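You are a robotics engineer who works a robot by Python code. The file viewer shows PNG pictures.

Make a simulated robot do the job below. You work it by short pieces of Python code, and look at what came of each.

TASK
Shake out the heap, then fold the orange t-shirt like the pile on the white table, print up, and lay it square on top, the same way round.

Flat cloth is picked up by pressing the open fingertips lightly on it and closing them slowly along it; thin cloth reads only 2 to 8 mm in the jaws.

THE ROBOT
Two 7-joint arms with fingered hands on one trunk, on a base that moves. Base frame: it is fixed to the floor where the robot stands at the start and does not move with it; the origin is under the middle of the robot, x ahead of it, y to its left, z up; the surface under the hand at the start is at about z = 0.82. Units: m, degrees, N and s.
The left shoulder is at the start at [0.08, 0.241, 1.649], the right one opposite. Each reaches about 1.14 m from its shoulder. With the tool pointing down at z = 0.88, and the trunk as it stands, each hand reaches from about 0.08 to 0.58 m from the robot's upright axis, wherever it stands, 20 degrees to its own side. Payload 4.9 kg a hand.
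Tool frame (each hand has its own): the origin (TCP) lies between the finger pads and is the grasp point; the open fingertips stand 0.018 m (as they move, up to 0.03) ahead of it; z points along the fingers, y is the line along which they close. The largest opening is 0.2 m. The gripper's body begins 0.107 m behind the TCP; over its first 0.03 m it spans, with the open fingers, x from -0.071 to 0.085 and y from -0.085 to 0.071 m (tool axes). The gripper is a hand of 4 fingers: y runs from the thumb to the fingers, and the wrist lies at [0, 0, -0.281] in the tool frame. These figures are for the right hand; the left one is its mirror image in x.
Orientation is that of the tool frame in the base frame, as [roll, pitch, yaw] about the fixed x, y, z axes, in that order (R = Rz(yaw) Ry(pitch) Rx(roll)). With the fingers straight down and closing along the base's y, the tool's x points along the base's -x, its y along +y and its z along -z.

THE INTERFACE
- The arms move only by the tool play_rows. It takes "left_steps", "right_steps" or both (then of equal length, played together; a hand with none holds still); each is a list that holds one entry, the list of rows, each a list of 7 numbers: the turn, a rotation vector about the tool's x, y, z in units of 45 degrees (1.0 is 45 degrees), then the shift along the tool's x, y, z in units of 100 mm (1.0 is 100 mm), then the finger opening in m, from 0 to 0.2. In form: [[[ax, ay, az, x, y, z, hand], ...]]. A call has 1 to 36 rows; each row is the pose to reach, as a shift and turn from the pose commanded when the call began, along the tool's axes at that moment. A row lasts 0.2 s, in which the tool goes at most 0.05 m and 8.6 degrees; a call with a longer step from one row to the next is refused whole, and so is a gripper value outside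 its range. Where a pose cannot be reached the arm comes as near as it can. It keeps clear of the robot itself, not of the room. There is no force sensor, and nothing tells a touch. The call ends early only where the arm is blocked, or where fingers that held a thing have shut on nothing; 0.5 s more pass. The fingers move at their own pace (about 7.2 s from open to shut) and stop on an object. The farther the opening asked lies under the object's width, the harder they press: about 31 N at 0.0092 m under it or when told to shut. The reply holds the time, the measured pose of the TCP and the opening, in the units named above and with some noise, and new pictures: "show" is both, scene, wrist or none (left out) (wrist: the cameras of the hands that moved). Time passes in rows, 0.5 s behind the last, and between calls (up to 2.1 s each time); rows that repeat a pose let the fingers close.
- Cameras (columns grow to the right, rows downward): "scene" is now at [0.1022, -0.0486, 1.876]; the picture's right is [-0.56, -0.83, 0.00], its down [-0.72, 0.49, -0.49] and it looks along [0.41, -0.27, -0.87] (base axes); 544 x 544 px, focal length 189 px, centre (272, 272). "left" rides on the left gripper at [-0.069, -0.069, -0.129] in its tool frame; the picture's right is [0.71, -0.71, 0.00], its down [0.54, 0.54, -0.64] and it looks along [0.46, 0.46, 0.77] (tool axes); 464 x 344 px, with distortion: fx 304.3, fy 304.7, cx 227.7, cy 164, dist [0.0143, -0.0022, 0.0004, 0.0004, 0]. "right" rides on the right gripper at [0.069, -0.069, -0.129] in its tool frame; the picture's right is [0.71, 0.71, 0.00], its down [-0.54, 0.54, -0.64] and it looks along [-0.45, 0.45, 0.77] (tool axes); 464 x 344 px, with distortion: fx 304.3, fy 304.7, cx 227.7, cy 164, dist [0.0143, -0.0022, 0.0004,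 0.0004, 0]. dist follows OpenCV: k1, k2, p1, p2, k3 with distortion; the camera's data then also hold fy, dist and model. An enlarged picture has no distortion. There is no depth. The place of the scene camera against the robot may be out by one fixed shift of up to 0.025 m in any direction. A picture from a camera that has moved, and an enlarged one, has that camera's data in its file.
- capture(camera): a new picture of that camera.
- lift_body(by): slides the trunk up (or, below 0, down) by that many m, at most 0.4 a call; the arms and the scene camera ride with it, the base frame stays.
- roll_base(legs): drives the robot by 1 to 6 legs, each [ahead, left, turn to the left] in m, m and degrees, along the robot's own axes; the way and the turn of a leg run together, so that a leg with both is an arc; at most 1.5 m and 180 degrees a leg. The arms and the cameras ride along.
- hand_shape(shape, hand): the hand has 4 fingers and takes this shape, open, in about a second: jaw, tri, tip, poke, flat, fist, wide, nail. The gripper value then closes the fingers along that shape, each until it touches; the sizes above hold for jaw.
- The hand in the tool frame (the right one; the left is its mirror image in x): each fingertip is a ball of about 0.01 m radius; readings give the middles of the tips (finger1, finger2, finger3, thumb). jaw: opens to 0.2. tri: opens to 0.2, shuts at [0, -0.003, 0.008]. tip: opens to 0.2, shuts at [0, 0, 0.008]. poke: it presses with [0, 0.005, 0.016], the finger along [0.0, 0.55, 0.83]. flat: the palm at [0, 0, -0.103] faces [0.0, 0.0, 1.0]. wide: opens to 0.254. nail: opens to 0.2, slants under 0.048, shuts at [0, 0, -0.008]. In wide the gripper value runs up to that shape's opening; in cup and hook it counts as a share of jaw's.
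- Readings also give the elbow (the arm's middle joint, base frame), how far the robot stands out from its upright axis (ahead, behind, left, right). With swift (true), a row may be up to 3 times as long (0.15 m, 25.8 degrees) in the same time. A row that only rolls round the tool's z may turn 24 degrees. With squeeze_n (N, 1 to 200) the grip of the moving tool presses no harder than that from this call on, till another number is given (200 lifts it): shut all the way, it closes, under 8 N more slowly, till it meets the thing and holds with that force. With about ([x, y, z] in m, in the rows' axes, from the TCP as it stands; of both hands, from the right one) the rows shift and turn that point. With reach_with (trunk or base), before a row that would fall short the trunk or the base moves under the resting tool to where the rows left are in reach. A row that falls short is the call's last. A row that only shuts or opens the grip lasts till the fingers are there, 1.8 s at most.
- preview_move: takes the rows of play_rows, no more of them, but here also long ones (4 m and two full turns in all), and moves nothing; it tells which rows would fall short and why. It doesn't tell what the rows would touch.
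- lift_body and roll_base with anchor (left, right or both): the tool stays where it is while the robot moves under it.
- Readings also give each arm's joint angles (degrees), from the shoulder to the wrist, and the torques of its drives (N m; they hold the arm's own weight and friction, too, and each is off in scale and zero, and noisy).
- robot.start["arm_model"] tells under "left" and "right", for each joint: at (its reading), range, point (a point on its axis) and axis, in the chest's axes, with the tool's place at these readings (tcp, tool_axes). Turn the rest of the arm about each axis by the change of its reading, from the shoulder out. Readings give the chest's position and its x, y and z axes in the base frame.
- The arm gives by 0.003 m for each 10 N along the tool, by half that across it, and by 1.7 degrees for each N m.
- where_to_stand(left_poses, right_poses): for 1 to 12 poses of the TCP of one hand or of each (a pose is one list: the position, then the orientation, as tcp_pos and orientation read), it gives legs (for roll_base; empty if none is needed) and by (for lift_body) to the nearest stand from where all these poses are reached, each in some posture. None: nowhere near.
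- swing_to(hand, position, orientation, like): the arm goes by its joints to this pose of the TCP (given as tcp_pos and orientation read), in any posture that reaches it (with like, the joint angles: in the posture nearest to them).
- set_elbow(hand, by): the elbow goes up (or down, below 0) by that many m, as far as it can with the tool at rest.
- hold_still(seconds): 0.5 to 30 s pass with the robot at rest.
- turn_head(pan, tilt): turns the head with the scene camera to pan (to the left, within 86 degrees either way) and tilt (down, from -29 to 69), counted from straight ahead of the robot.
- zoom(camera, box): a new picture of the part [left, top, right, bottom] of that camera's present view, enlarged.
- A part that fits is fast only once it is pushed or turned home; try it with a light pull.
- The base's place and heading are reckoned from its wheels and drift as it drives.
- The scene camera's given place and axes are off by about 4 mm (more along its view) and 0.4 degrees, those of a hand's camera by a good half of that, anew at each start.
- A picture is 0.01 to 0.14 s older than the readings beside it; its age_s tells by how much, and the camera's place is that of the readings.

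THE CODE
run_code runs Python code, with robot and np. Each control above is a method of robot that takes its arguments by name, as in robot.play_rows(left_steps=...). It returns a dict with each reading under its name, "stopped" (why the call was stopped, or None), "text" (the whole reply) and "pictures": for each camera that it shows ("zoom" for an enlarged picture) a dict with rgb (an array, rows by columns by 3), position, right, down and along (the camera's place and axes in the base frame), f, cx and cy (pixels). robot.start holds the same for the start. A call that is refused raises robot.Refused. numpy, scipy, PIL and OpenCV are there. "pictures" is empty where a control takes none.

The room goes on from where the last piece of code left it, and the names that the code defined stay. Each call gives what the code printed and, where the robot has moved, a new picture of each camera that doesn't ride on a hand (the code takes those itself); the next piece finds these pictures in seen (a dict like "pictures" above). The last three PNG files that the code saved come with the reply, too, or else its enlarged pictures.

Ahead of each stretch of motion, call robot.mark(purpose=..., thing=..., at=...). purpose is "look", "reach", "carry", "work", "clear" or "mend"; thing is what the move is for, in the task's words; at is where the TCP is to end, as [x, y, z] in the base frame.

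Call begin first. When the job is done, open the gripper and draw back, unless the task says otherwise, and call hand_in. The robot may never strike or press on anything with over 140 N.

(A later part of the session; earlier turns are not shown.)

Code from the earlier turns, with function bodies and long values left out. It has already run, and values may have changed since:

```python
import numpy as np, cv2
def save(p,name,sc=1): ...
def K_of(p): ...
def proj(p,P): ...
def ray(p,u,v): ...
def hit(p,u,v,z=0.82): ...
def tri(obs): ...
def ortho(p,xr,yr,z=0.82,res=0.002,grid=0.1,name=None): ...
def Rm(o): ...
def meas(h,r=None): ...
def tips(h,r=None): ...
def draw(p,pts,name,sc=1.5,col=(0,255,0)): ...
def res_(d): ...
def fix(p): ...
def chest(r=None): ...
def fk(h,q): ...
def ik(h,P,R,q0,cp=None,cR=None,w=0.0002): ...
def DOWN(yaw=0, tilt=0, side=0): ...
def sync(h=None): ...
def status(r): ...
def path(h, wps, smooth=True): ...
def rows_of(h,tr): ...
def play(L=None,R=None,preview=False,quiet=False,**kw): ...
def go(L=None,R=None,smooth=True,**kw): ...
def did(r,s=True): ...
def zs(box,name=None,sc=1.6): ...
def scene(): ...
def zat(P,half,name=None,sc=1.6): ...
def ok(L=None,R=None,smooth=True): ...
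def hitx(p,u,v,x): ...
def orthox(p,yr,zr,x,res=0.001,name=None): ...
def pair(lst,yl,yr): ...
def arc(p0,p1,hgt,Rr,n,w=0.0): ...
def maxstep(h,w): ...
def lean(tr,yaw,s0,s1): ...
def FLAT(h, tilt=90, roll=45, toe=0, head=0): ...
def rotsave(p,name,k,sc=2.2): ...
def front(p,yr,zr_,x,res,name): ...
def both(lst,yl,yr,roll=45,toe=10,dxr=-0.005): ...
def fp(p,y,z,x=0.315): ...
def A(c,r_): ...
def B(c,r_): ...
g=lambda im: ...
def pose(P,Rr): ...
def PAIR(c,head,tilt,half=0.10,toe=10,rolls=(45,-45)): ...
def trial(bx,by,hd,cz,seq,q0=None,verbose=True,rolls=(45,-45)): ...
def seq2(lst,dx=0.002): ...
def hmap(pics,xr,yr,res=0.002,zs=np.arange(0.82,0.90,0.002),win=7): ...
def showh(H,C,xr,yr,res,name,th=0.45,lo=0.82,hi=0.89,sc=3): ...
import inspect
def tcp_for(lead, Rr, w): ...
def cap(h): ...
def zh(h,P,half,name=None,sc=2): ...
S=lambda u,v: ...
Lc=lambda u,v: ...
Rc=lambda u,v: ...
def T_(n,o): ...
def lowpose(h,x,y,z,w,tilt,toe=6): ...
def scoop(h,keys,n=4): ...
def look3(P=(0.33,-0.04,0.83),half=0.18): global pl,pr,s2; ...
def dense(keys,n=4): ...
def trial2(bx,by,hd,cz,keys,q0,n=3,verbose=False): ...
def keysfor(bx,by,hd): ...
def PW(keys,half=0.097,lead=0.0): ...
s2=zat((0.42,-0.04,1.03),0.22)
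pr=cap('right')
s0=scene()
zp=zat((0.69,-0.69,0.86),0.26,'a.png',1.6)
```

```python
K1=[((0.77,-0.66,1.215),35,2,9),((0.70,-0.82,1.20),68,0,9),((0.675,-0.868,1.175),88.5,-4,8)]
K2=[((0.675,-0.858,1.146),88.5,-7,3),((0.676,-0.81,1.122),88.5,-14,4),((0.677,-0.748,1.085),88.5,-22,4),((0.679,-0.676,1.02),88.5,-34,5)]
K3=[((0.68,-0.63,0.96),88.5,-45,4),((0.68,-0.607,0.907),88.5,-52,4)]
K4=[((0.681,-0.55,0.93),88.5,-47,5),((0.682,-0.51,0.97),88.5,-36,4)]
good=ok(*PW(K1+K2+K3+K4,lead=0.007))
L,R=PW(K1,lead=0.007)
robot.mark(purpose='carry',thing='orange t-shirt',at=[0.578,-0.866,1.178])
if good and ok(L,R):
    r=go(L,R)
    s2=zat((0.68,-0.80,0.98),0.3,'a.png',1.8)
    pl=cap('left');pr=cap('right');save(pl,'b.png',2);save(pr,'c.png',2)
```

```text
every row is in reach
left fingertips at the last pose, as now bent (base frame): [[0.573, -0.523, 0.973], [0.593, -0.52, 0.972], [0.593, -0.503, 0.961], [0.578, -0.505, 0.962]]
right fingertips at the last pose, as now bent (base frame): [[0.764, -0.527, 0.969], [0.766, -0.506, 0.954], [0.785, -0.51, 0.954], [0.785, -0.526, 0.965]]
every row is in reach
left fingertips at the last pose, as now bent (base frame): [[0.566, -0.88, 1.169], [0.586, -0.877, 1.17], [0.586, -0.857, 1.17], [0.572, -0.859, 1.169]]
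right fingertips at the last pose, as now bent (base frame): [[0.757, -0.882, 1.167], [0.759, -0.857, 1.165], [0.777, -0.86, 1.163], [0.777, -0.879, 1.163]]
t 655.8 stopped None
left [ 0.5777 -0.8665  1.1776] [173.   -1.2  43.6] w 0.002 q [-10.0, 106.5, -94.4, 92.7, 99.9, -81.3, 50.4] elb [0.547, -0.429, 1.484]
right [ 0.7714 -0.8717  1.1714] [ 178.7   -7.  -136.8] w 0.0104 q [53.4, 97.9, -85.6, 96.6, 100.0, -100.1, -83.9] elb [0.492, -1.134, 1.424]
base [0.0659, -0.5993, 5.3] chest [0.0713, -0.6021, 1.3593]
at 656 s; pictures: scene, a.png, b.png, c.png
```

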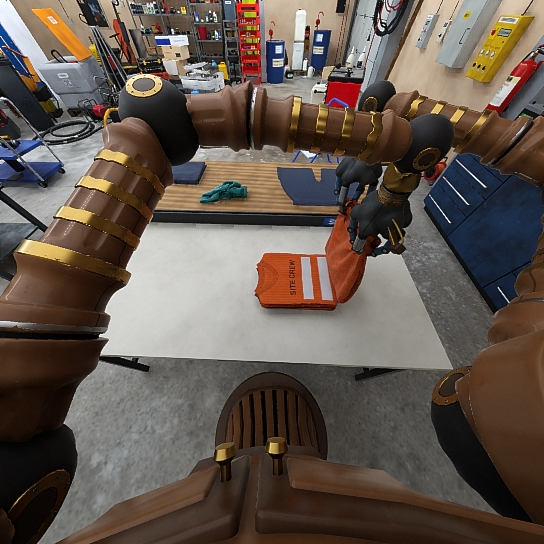

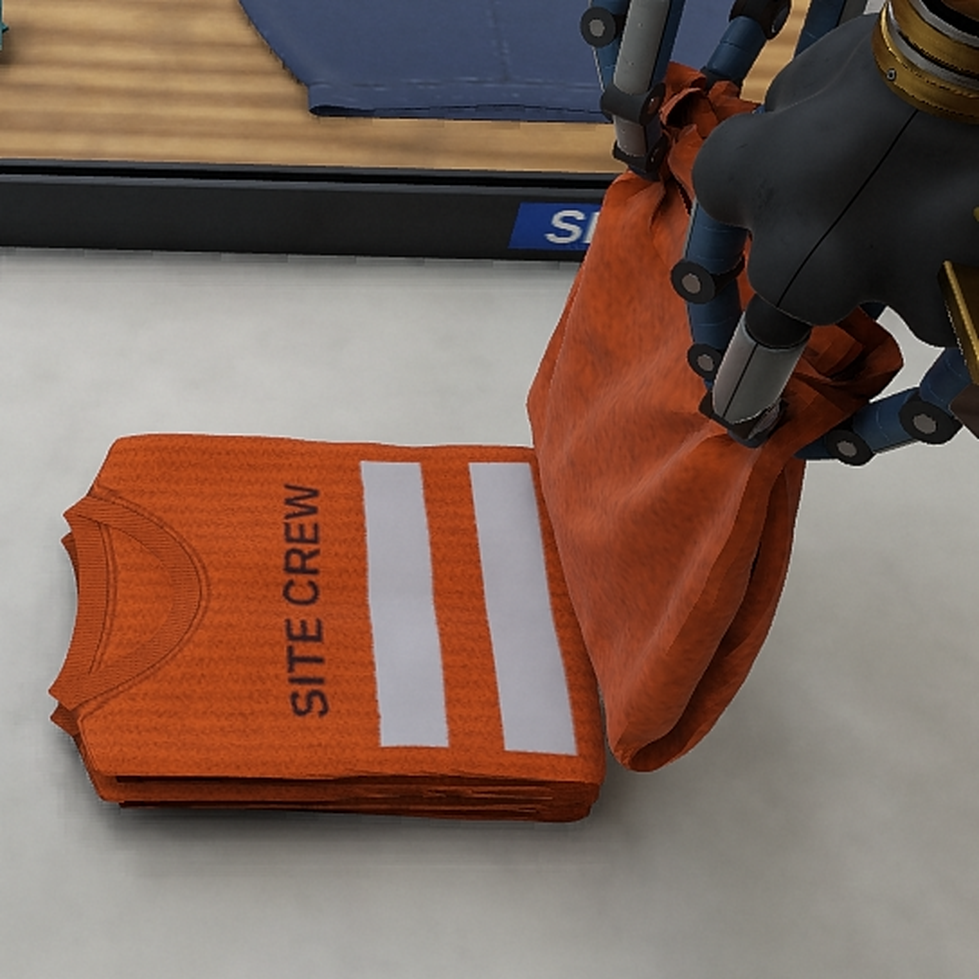

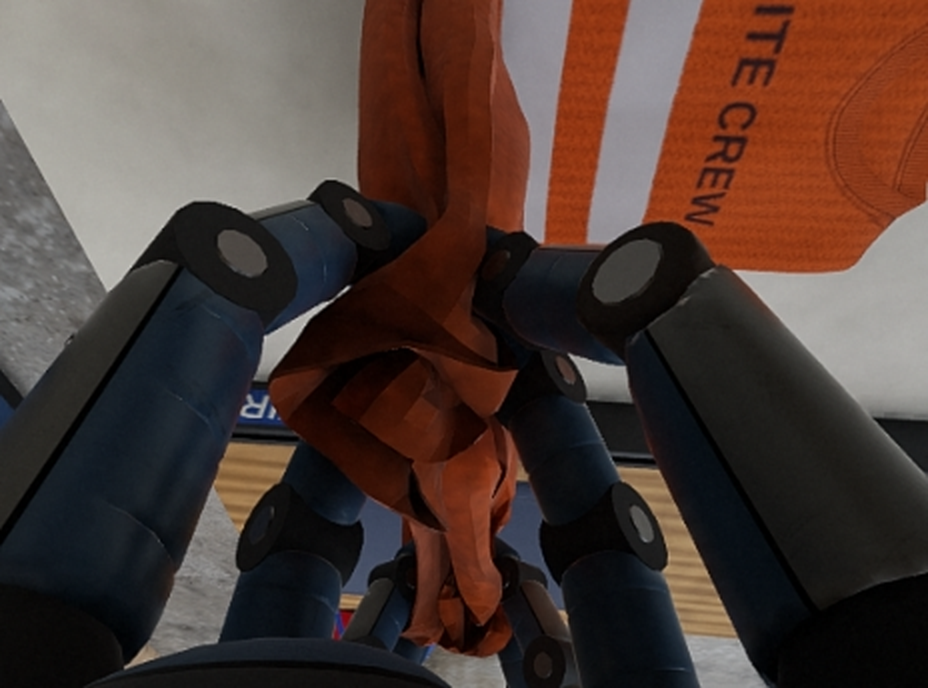

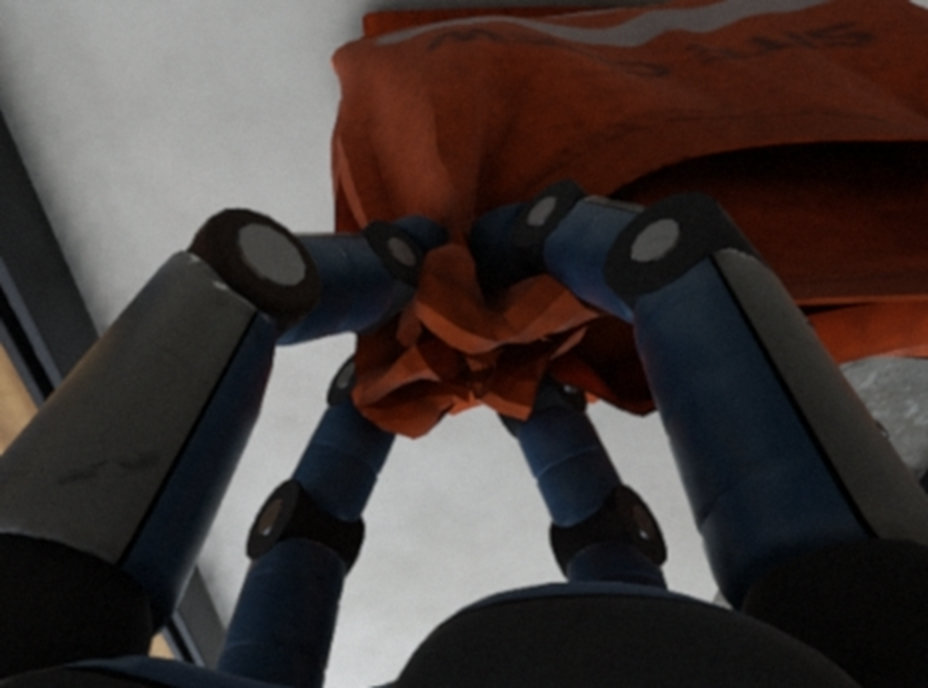

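```python
print(hitx(s2,640/1.8,770/1.8,0.535),hitx(s2,640/1.8,770/1.8,0.545))
print(hitx(s2,535/1.8,440/1.8,0.815),hitx(s2,528/1.8,402/1.8,0.815))
print(hit(pr,335/2,55/2,0.915),hit(pr,365/2,12/2,0.865))
z3=zat((0.6,-0.87,0.9),0.12,'a.png',1.6)
```

```text
[ 0.535 -0.886  0.894] [ 0.545 -0.895  0.873]
[ 0.815 -0.874  0.87 ] [ 0.815 -0.859  0.912]
[ 0.81578097 -0.88127772  0.915     ] [ 0.79729268 -0.89545893  0.865     ]
at 658 s; pictures: a.png
```

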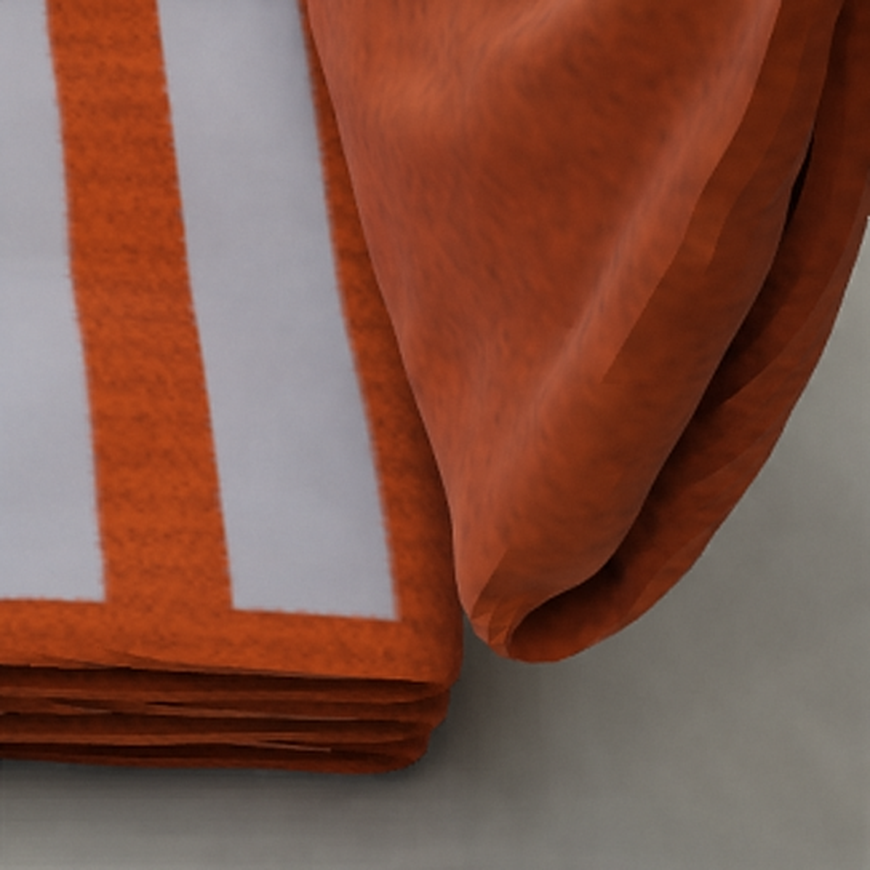

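```python
K2=[((0.678,-0.850,1.160),88.5,-4,3),((0.678,-0.845,1.140),88.5,-6,3),((0.678,-0.802,1.115),88.5,-13,4),((0.679,-0.742,1.077),88.5,-22,4),((0.68,-0.68,1.02),88.5,-33,5)]
L,R=PW(K2,lead=0.005)
robot.mark(purpose='carry',thing='orange t-shirt',at=[0.583,-0.605,0.907])
if ok(L,R):
    r=go(L,R)
    s2=zat((0.68,-0.72,0.92),0.26,'a.png',1.8)
    pl=cap('left');pr=cap('right');save(pl,'b.png',2);save(pr,'c.png',2)
```

```text
every row is in reach
left fingertips at the last pose, as now bent (base frame): [[0.571, -0.693, 1.021], [0.59, -0.691, 1.021], [0.589, -0.673, 1.01], [0.576, -0.675, 1.012]]
right fingertips at the last pose, as now bent (base frame): [[0.761, -0.695, 1.019], [0.765, -0.675, 1.006], [0.783, -0.679, 1.004], [0.782, -0.695, 1.015]]
t 662.6 stopped None
left [ 0.5832 -0.6746  1.0225] [151.8  18.9  40.5] w 0.002 q [31.2, 88.3, -103.5, 124.8, 73.8, -47.0, 47.7] elb [0.505, -0.119, 1.338]
right [ 0.7759 -0.6822  1.0179] [-158.9  -26.5 -143.3] w 0.0104 q [15.6, 96.5, -112.4, 80.4, 94.5, -101.9, -64.3] elb [0.612, -0.874, 1.396]
base [0.0659, -0.5993, 5.3] chest [0.0718, -0.5971, 1.361]
at 663 s; pictures: scene, a.png, b.png, c.png
```

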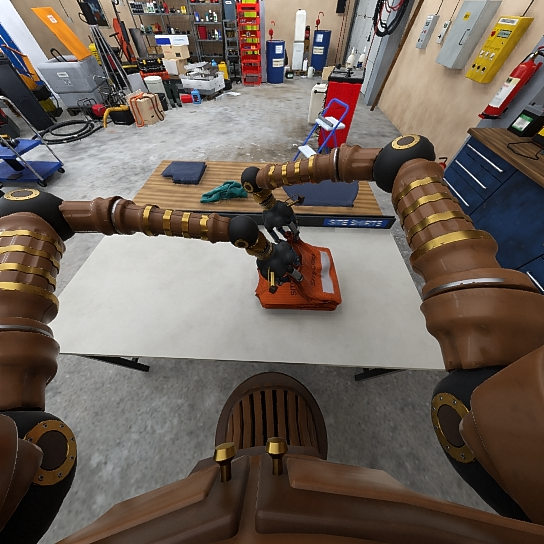

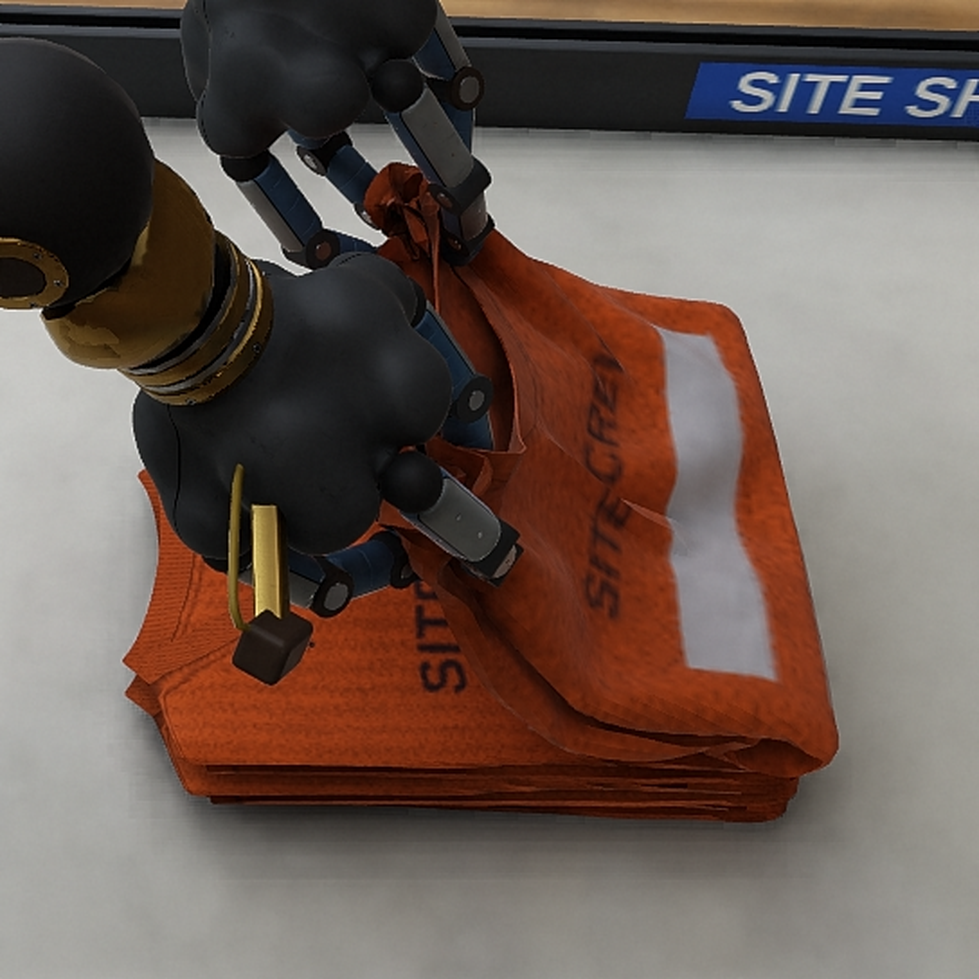

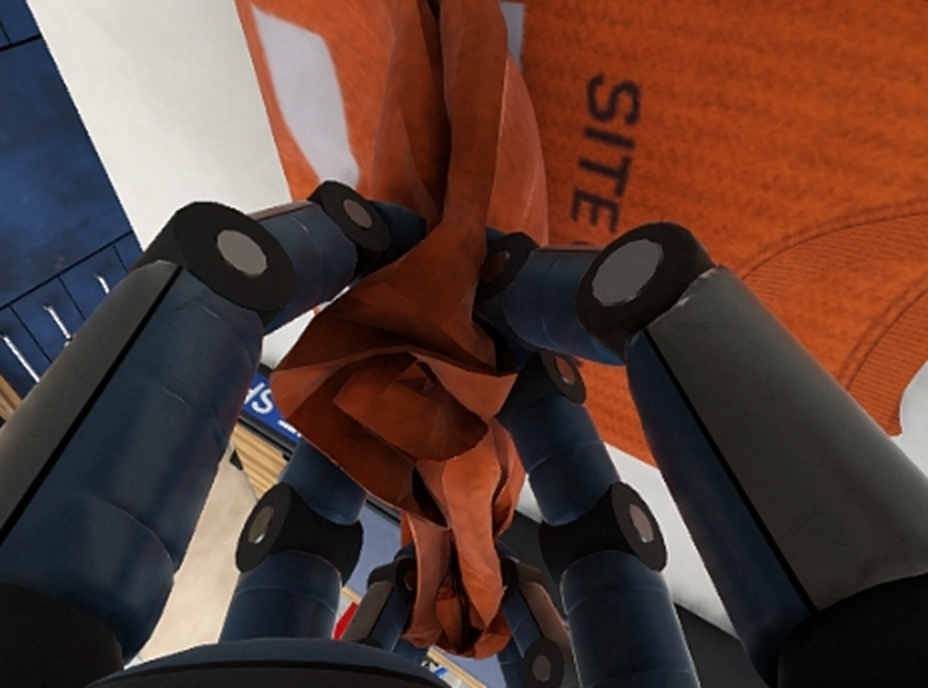

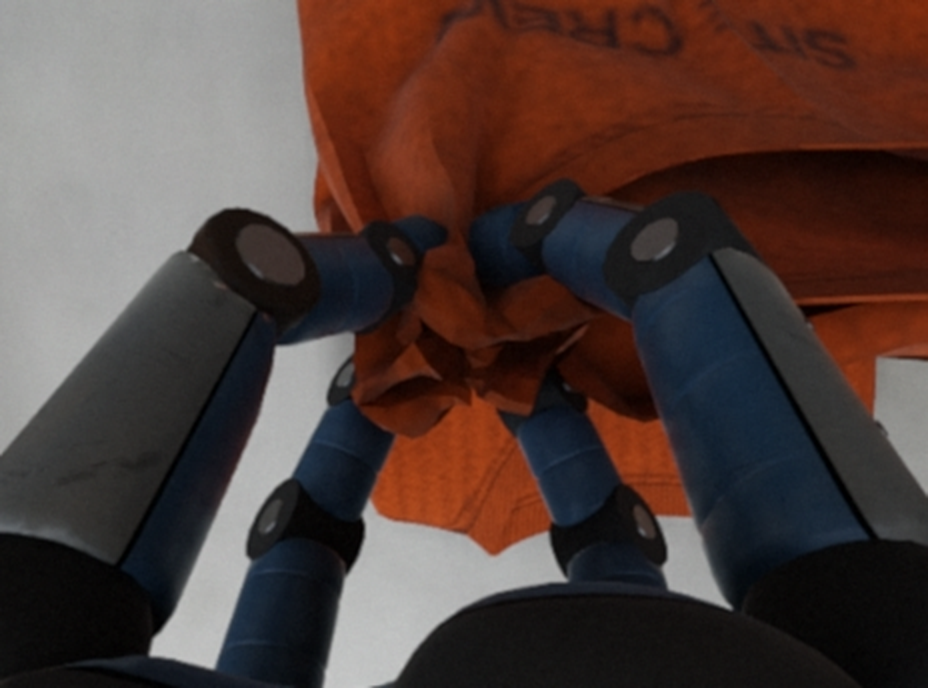

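```python
ortho(s2,(0.48,0.90),(-0.95,-0.45),z=0.882,res=0.0006,grid=0.05,name='d.png')
K3=[((0.68,-0.632,0.965),88.5,-44,4),((0.68,-0.606,0.925),88.5,-51,3),((0.68,-0.600,0.908),88.5,-53,2)]
L,R=PW(K3,lead=0.004)
if ok(L,R):
    r=go(L,R)
    s2=zat((0.68,-0.70,0.89),0.26,'a.png',1.8)
    pl=cap('left');pr=cap('right');save(np.hstack([pl['rgb'],pr['rgb']]),'c.png',1.6)
    ortho(s2,(0.48,0.90),(-0.95,-0.45),z=0.885,res=0.0006,grid=0.05,name='b.png')
```

```text
every row is in reach
left fingertips at the last pose, as now bent (base frame): [[0.571, -0.612, 0.914], [0.59, -0.611, 0.913], [0.589, -0.597, 0.897], [0.577, -0.598, 0.9]]
right fingertips at the last pose, as now bent (base frame): [[0.763, -0.615, 0.912], [0.765, -0.6, 0.893], [0.783, -0.604, 0.893], [0.783, -0.616, 0.908]]
t 666.0 stopped None
left [ 0.5829 -0.5948  0.9093] [134.7  31.5  33.2] w 0.002 q [51.3, 73.5, -118.9, 117.8, 89.2, -24.3, 5.6] elb [0.385, -0.019, 1.214]
right [ 0.7769 -0.6028  0.9079] [-138.8  -37.2 -154.3] w 0.0104 q [-11.6, 80.7, -122.7, 42.6, 88.6, -110.6, -71.1] elb [0.575, -0.672, 1.267]
base [0.0659, -0.5993, 5.3] chest [0.0706, -0.5966, 1.3606]
at 666 s; pictures: scene, a.png, c.png, b.png
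```

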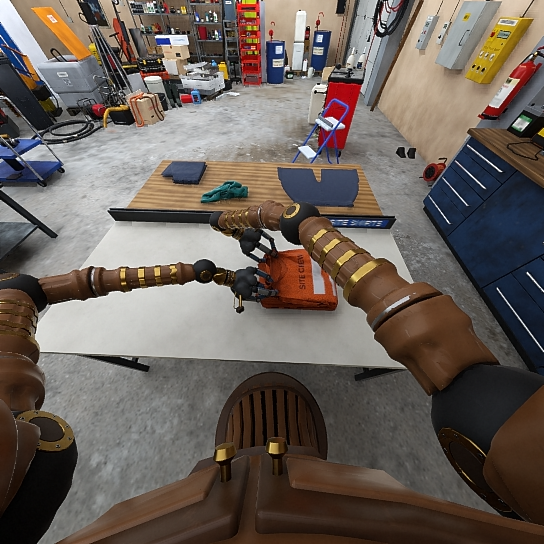

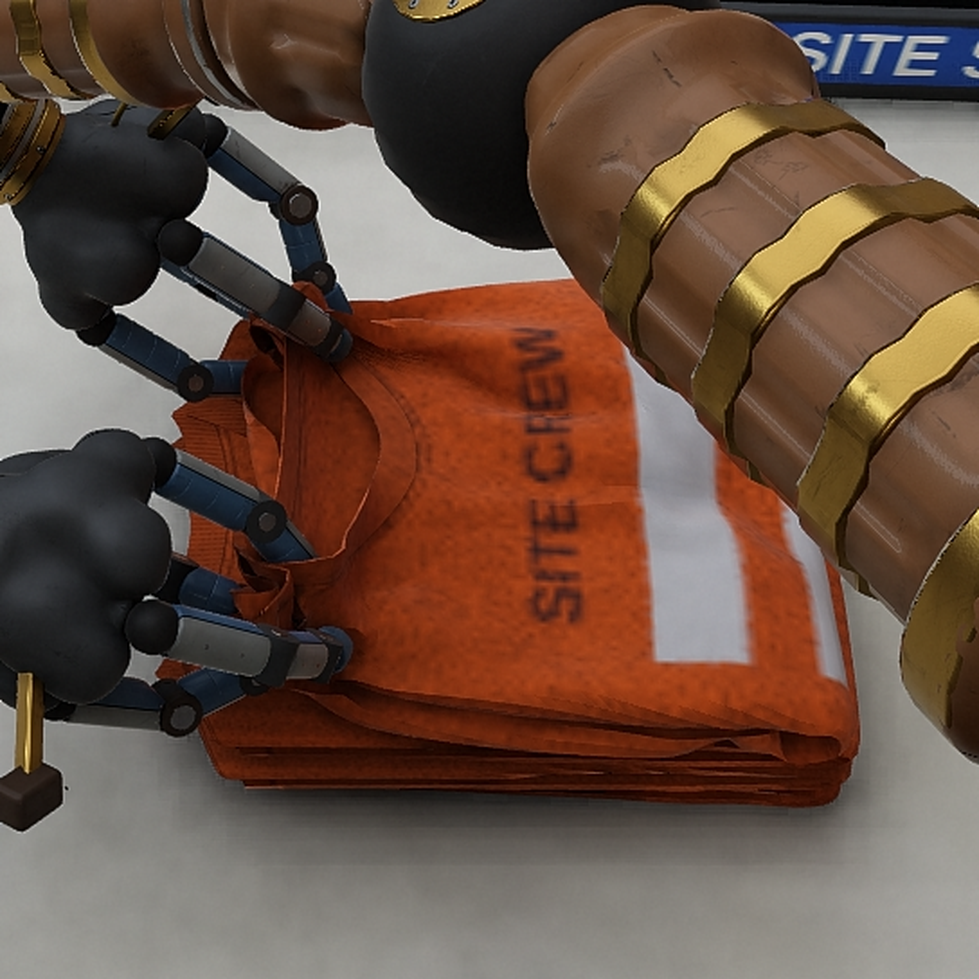

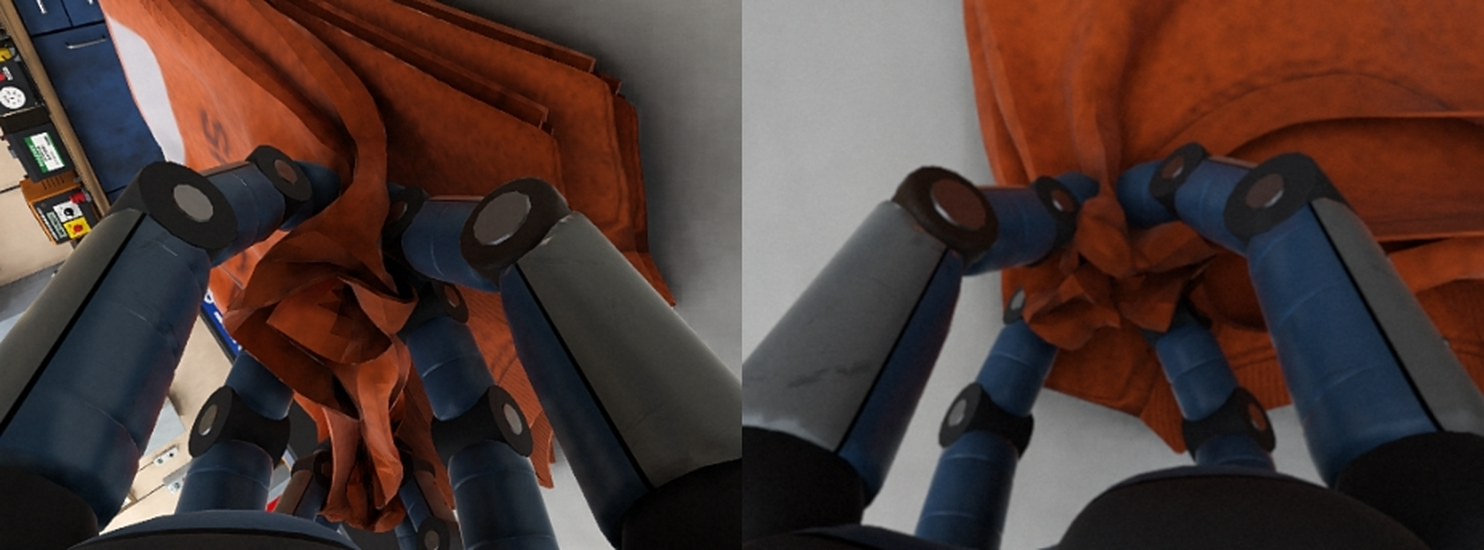

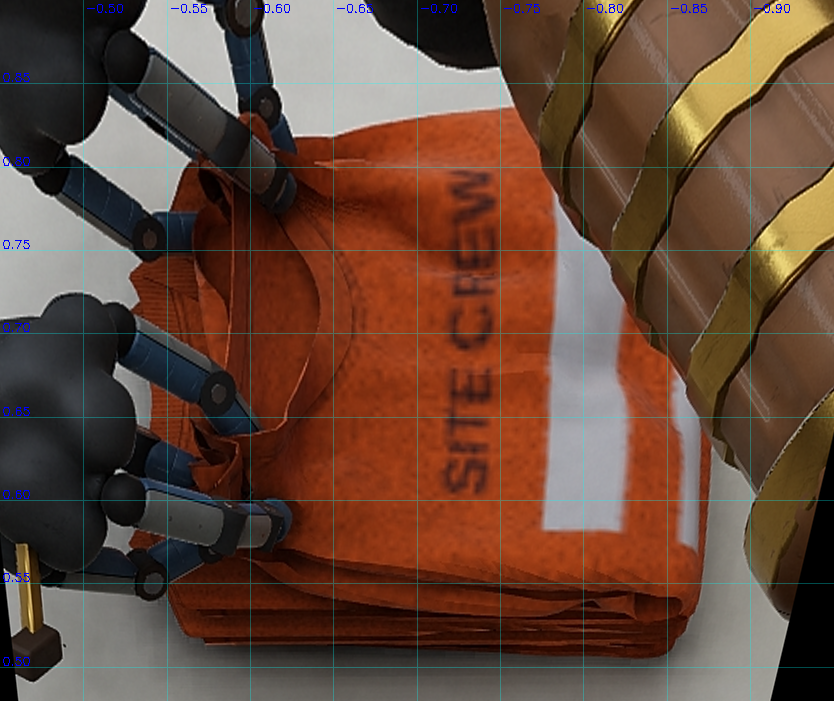

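```python
KA=[((0.68,-0.632,0.965),88.5,-44,3),((0.679,-0.69,1.035),88.5,-31,4),((0.678,-0.765,1.105),88.5,-18,4),((0.676,-0.835,1.155),88.5,-7,4),((0.675,-0.888,1.16),88.5,-3,5),((0.675,-0.89,1.135),88.5,-3,3),((0.675,-0.882,1.108),88.5,-6,3)]
KB=[((0.675,-0.83,1.092),88.5,-15,4),((0.676,-0.768,1.052),88.5,-26,4),((0.677,-0.705,0.99),88.5,-38,4),((0.677,-0.668,0.94),88.5,-47,3),((0.677,-0.652,0.91),88.5,-52,3)]
robot.mark(purpose='mend',thing='orange t-shirt',at=[0.58,-0.65,0.91])
if ok(*PW(KA+KB,lead=0.004)):
    r=go(*PW(KA,lead=0.004))
    s2=zat((0.68,-0.80,0.95),0.28,'a.png',1.8)
```

```text
every row is in reach
left fingertips at the last pose, as now bent (base frame): [[0.568, -0.664, 0.916], [0.587, -0.663, 0.915], [0.587, -0.649, 0.899], [0.574, -0.65, 0.902]]
right fingertips at the last pose, as now bent (base frame): [[0.759, -0.667, 0.914], [0.762, -0.652, 0.895], [0.78, -0.655, 0.895], [0.78, -0.668, 0.909]]
t 672.1 stopped None
left [ 0.578  -0.8806  1.1096] [1.716e+02 1.000e-01 4.380e+01] w 0.002 q [-11.1, 102.6, -99.2, 93.3, 95.3, -74.9, 52.5] elb [0.553, -0.438, 1.452]
right [ 0.7713 -0.8855  1.1059] [-179.8   -8.3 -137. ] w 0.0107 q [53.5, 101.0, -97.0, 97.8, 100.3, -89.9, -84.8] elb [0.49, -1.133, 1.441]
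base [0.0659, -0.5993, 5.3] chest [0.0715, -0.6021, 1.3601]
at 672 s; pictures: scene, a.png
```

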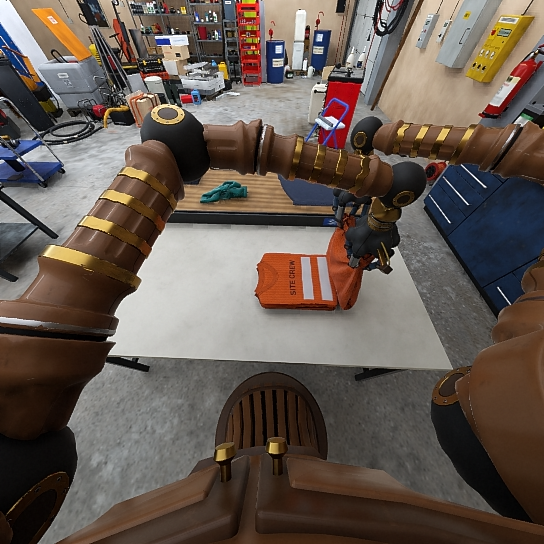

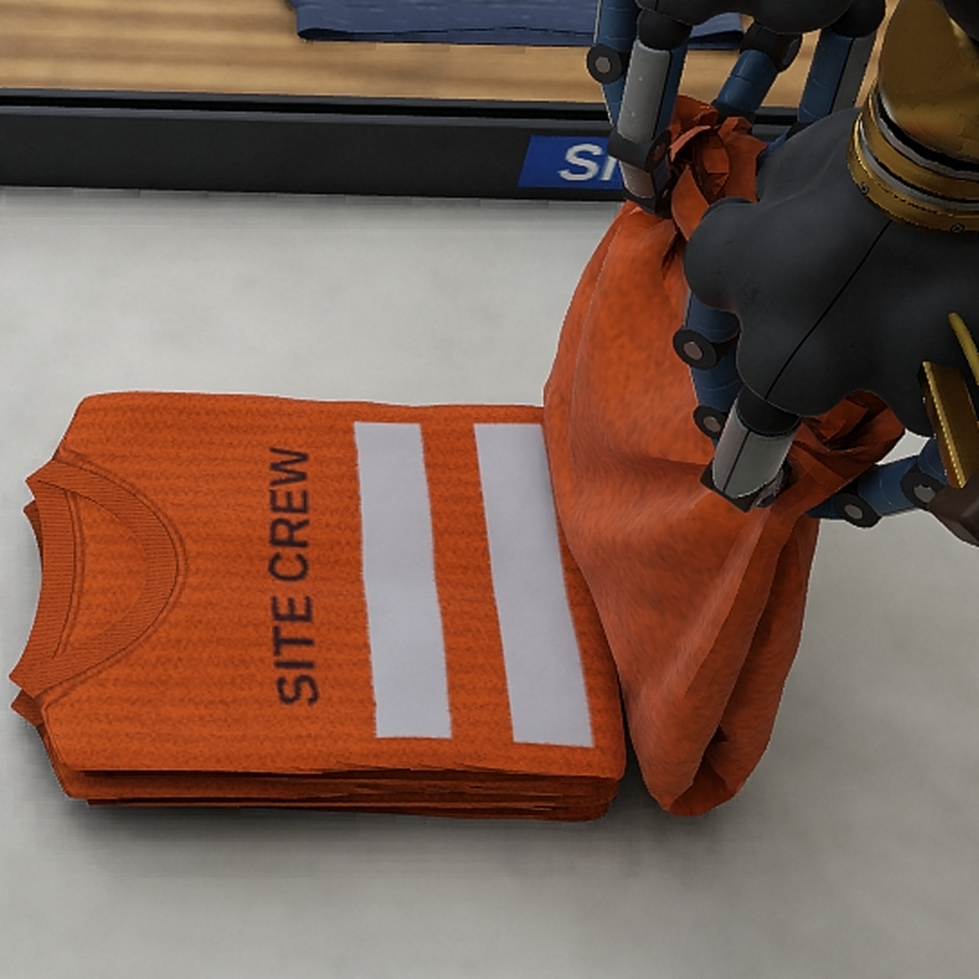

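```python
robot.mark(purpose='carry',thing='orange t-shirt',at=[0.58,-0.65,0.91])
r=go(*PW(KB,lead=0.004))
s2=zat((0.68,-0.74,0.89),0.26,'a.png',1.8)
pl=cap('left');pr=cap('right');save(np.hstack([pl['rgb'],pr['rgb']]),'c.png',1.6)
ortho(s2,(0.48,0.90),(-0.98,-0.48),z=0.89,res=0.0006,grid=0.05,name='b.png')
```

```text
t 676.1 stopped None
left [ 0.58   -0.6462  0.9117] [135.5  30.9  33.5] w 0.002 q [41.1, 78.9, -121.5, 117.9, 75.1, -17.0, 26.9] elb [0.447, -0.062, 1.253]
right [ 0.7734 -0.6551  0.9092] [-140.   -37.1 -153.4] w 0.0107 q [-2.6, 83.3, -122.6, 56.1, 87.7, -109.3, -66.6] elb [0.599, -0.737, 1.286]
base [0.0659, -0.5993, 5.3] chest [0.071, -0.5968, 1.3602]
at 677 s; pictures: scene, a.png, c.png, b.png
```

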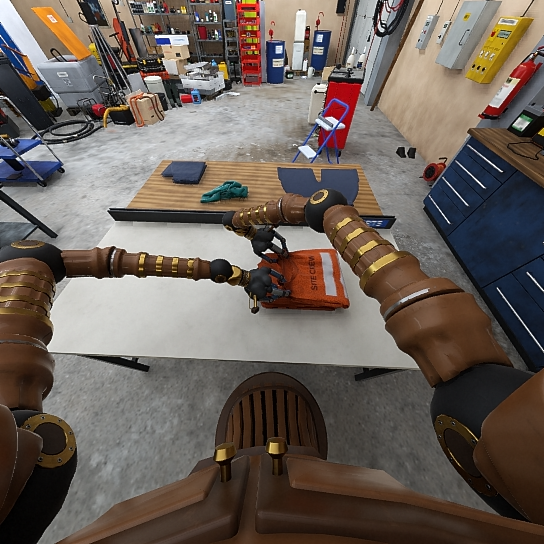

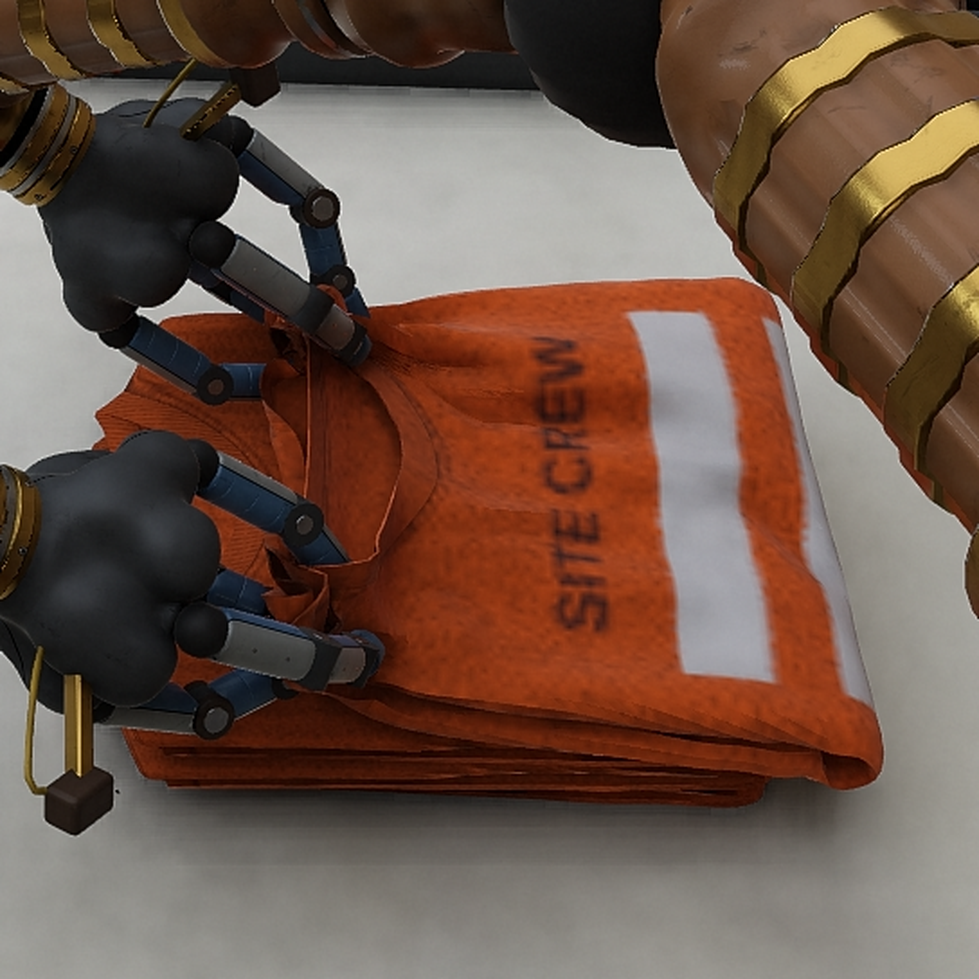

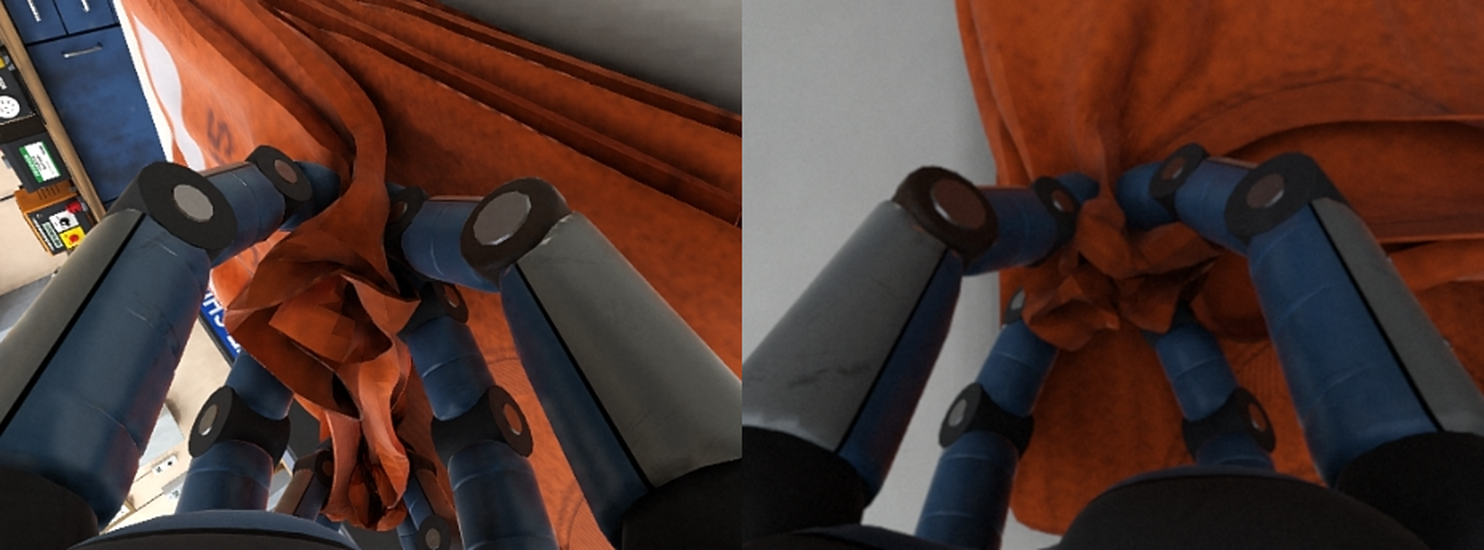

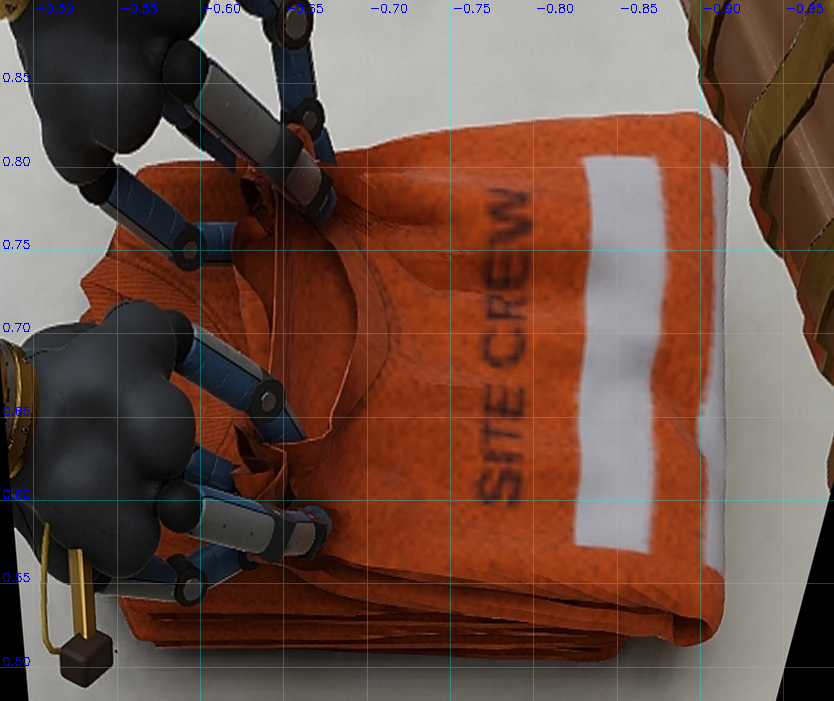

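```python
robot.mark(purpose='clear',thing='orange t-shirt',at=[0.58,-0.55,0.96])
L,R=PW([((0.677,-0.65,0.918),88.5,-52,6),((0.678,-0.60,0.922),88.5,-50,5),((0.679,-0.565,0.935),88.5,-44,3),((0.68,-0.55,0.985),88.5,-28,5)],lead=0.002)
L=[(p,q,0.04,n) for p,q,_,n in L];R=[(p,q,0.04,n) for p,q,_,n in R]
if ok(L,R):
    r=go(L,R)
    s2=zat((0.68,-0.70,0.89),0.26,'a.png',1.8)
    pl=cap('left');pr=cap('right');save(np.hstack([pl['rgb'],pr['rgb']]),'c.png',1.6)
    z3=zat((0.68,-0.63,0.90),0.14,'b.png',1.8)
```

```text
every row is in reach
left fingertips at the last pose, as now bent (base frame): [[0.572, -0.565, 0.984], [0.59, -0.562, 0.984], [0.59, -0.544, 0.975], [0.577, -0.545, 0.977]]
right fingertips at the last pose, as now bent (base frame): [[0.763, -0.564, 0.985], [0.765, -0.544, 0.973], [0.783, -0.547, 0.972], [0.783, -0.564, 0.98]]
t 681.5 stopped None
left [ 0.582  -0.548   0.9858] [155.4  15.7  41.7] w 0.0398 q [39.4, 103.2, -117.7, 128.3, 79.6, -31.5, 40.0] elb [0.461, -0.069, 1.443]
right [ 0.776  -0.5538  0.9842] [-162.8  -23.4 -141.7] w 0.0396 q [2.6, 91.2, -110.3, 66.3, 95.0, -100.2, -64.3] elb [0.611, -0.773, 1.356]
base [0.0659, -0.5993, 5.3] chest [0.0714, -0.5972, 1.3601]
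at 682 s; pictures: scene, a.png, c.png, b.png
```

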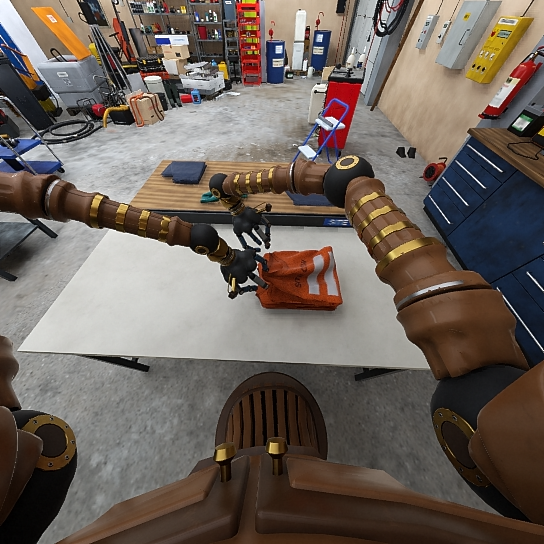

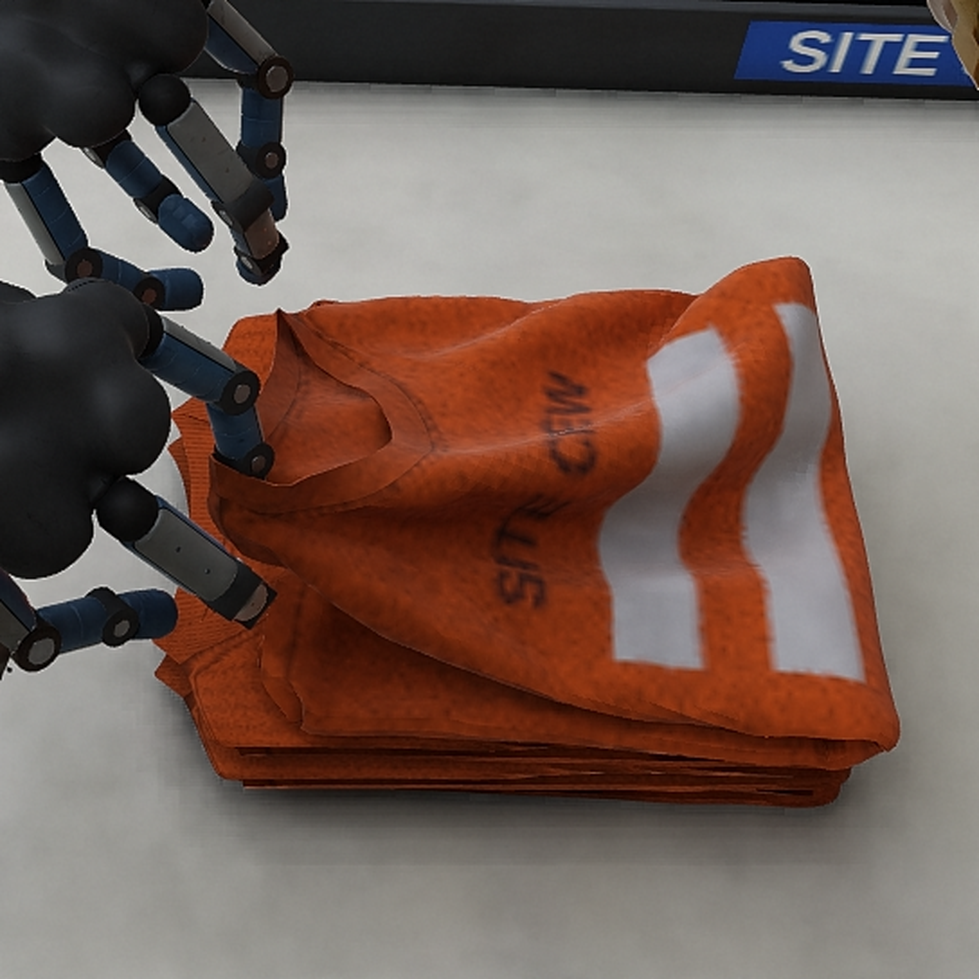

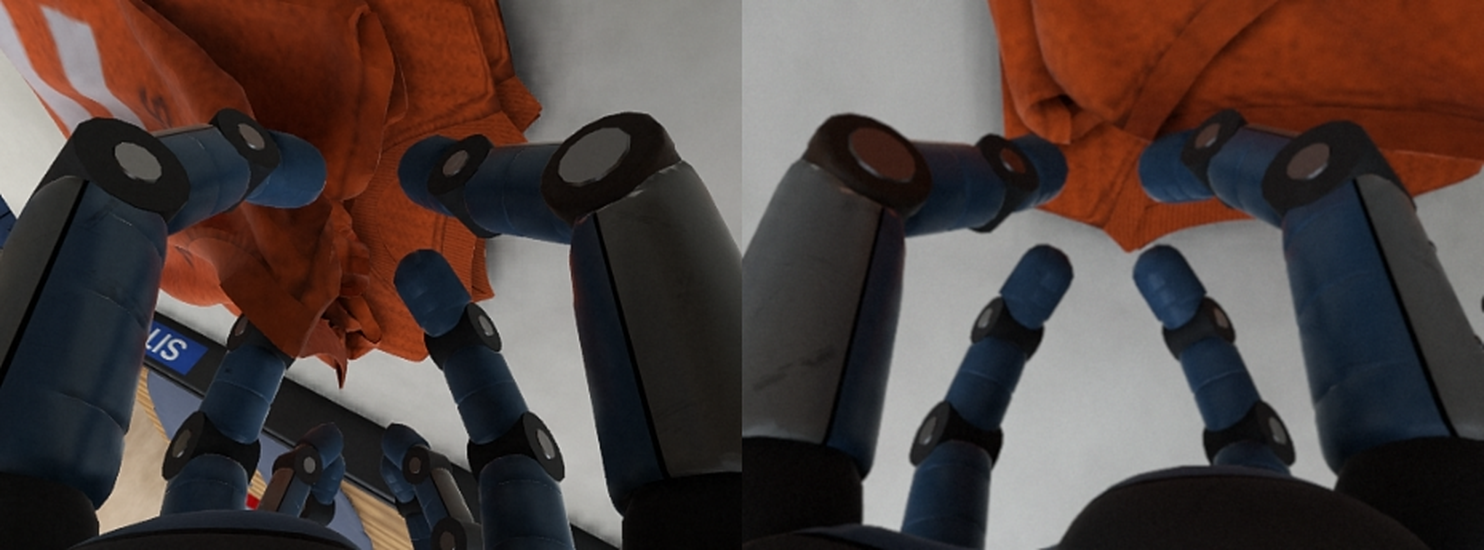

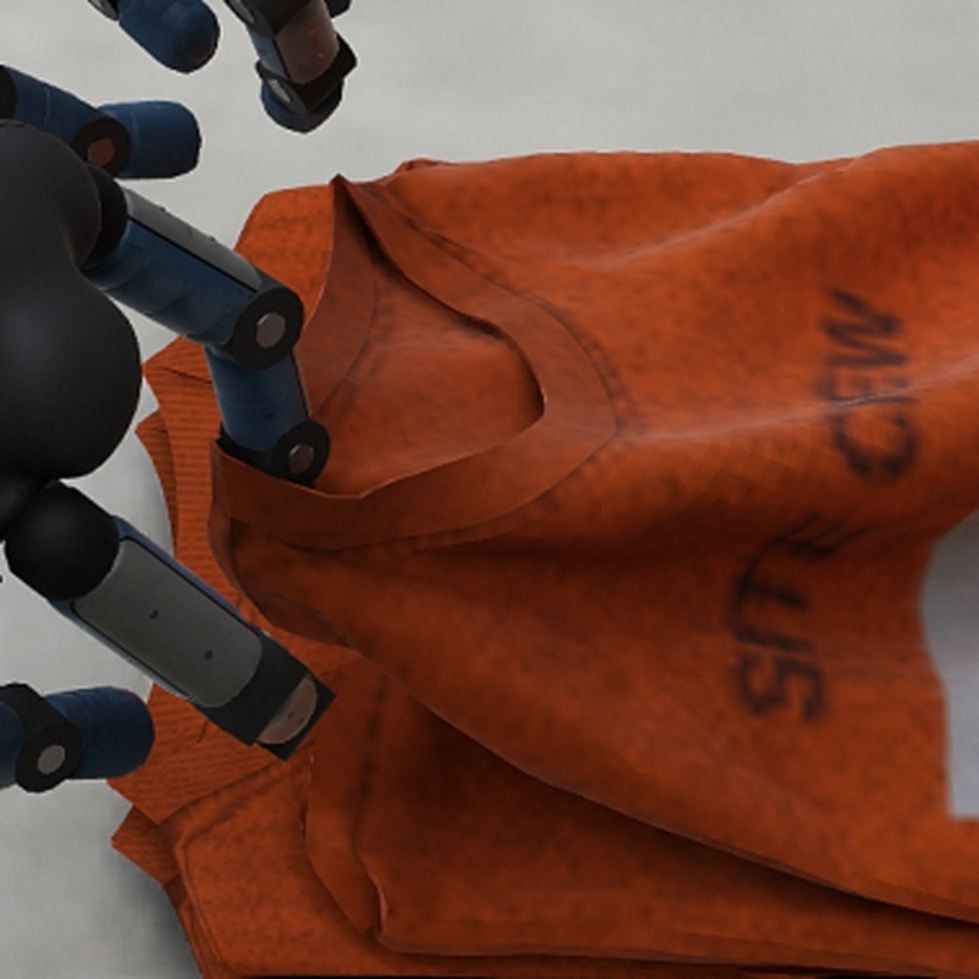

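```python
Z=lambda u,v:(z3,u/1.8,v/1.8);S=lambda u,v:(s2,u/1.8,v/1.8);Lc=lambda u,v:(pl,u/1.6,v/1.6);Rc=lambda u,v:(pr,(u-742)/1.6,v/1.6)
T_('far tip',[Z(340,178),Lc(343,388)]);T_('far tip b',[Z(340,178),Rc(1137,135)])
T_('near tip',[Z(218,450),Lc(297,357)])
T_('far shoulder',[Z(410,163),Rc(1060,95)])
T_('stripe1 near',[S(615,660),Lc(95,112)]);T_('stripe1 near b',[S(700,668),Lc(72,125)])
T_('pile collar near',[Z(110,785),Lc(527,140)])
for h in ('left','right'): print(h,np.round(tips(h),3).tolist())
ortho(s2,(0.48,0.90),(-0.95,-0.45),z=0.89,res=0.0006,grid=0.05,name='a.png')
g=lambda p:np.clip((p['rgb']/255.)**0.75*255,0,255).astype('uint8')
save(g(pl),'b.png',2.2);save(g(pr),'c.png',2.2)
```

```text
far tip [ 0.752  -0.5859  0.9545] [0.0028 0.0028]
far tip b [ 0.7577 -0.5879  0.9452] [0.0001 0.0001]
near tip [ 0.6117 -0.5586  1.0184] [0.0032 0.0032]
far shoulder [ 0.7866 -0.6085  0.9187] [0.0002 0.0002]
stripe1 near [ 0.5816 -0.7422  0.9351] [0.0234 0.0234]
stripe1 near b [ 0.5915 -0.7808  0.9283] [0.0332 0.0332]
pile collar near [ 0.6086 -0.5231  0.8555] [0.0012 0.0012]
left [[0.561, -0.571, 0.987], [0.603, -0.569, 0.99], [0.605, -0.533, 0.971], [0.562, -0.534, 0.967]]
right [[0.754, -0.575, 0.989], [0.755, -0.537, 0.969], [0.797, -0.54, 0.965], [0.796, -0.578, 0.986]]
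at 682 s; pictures: a.png, b.png, c.png
```

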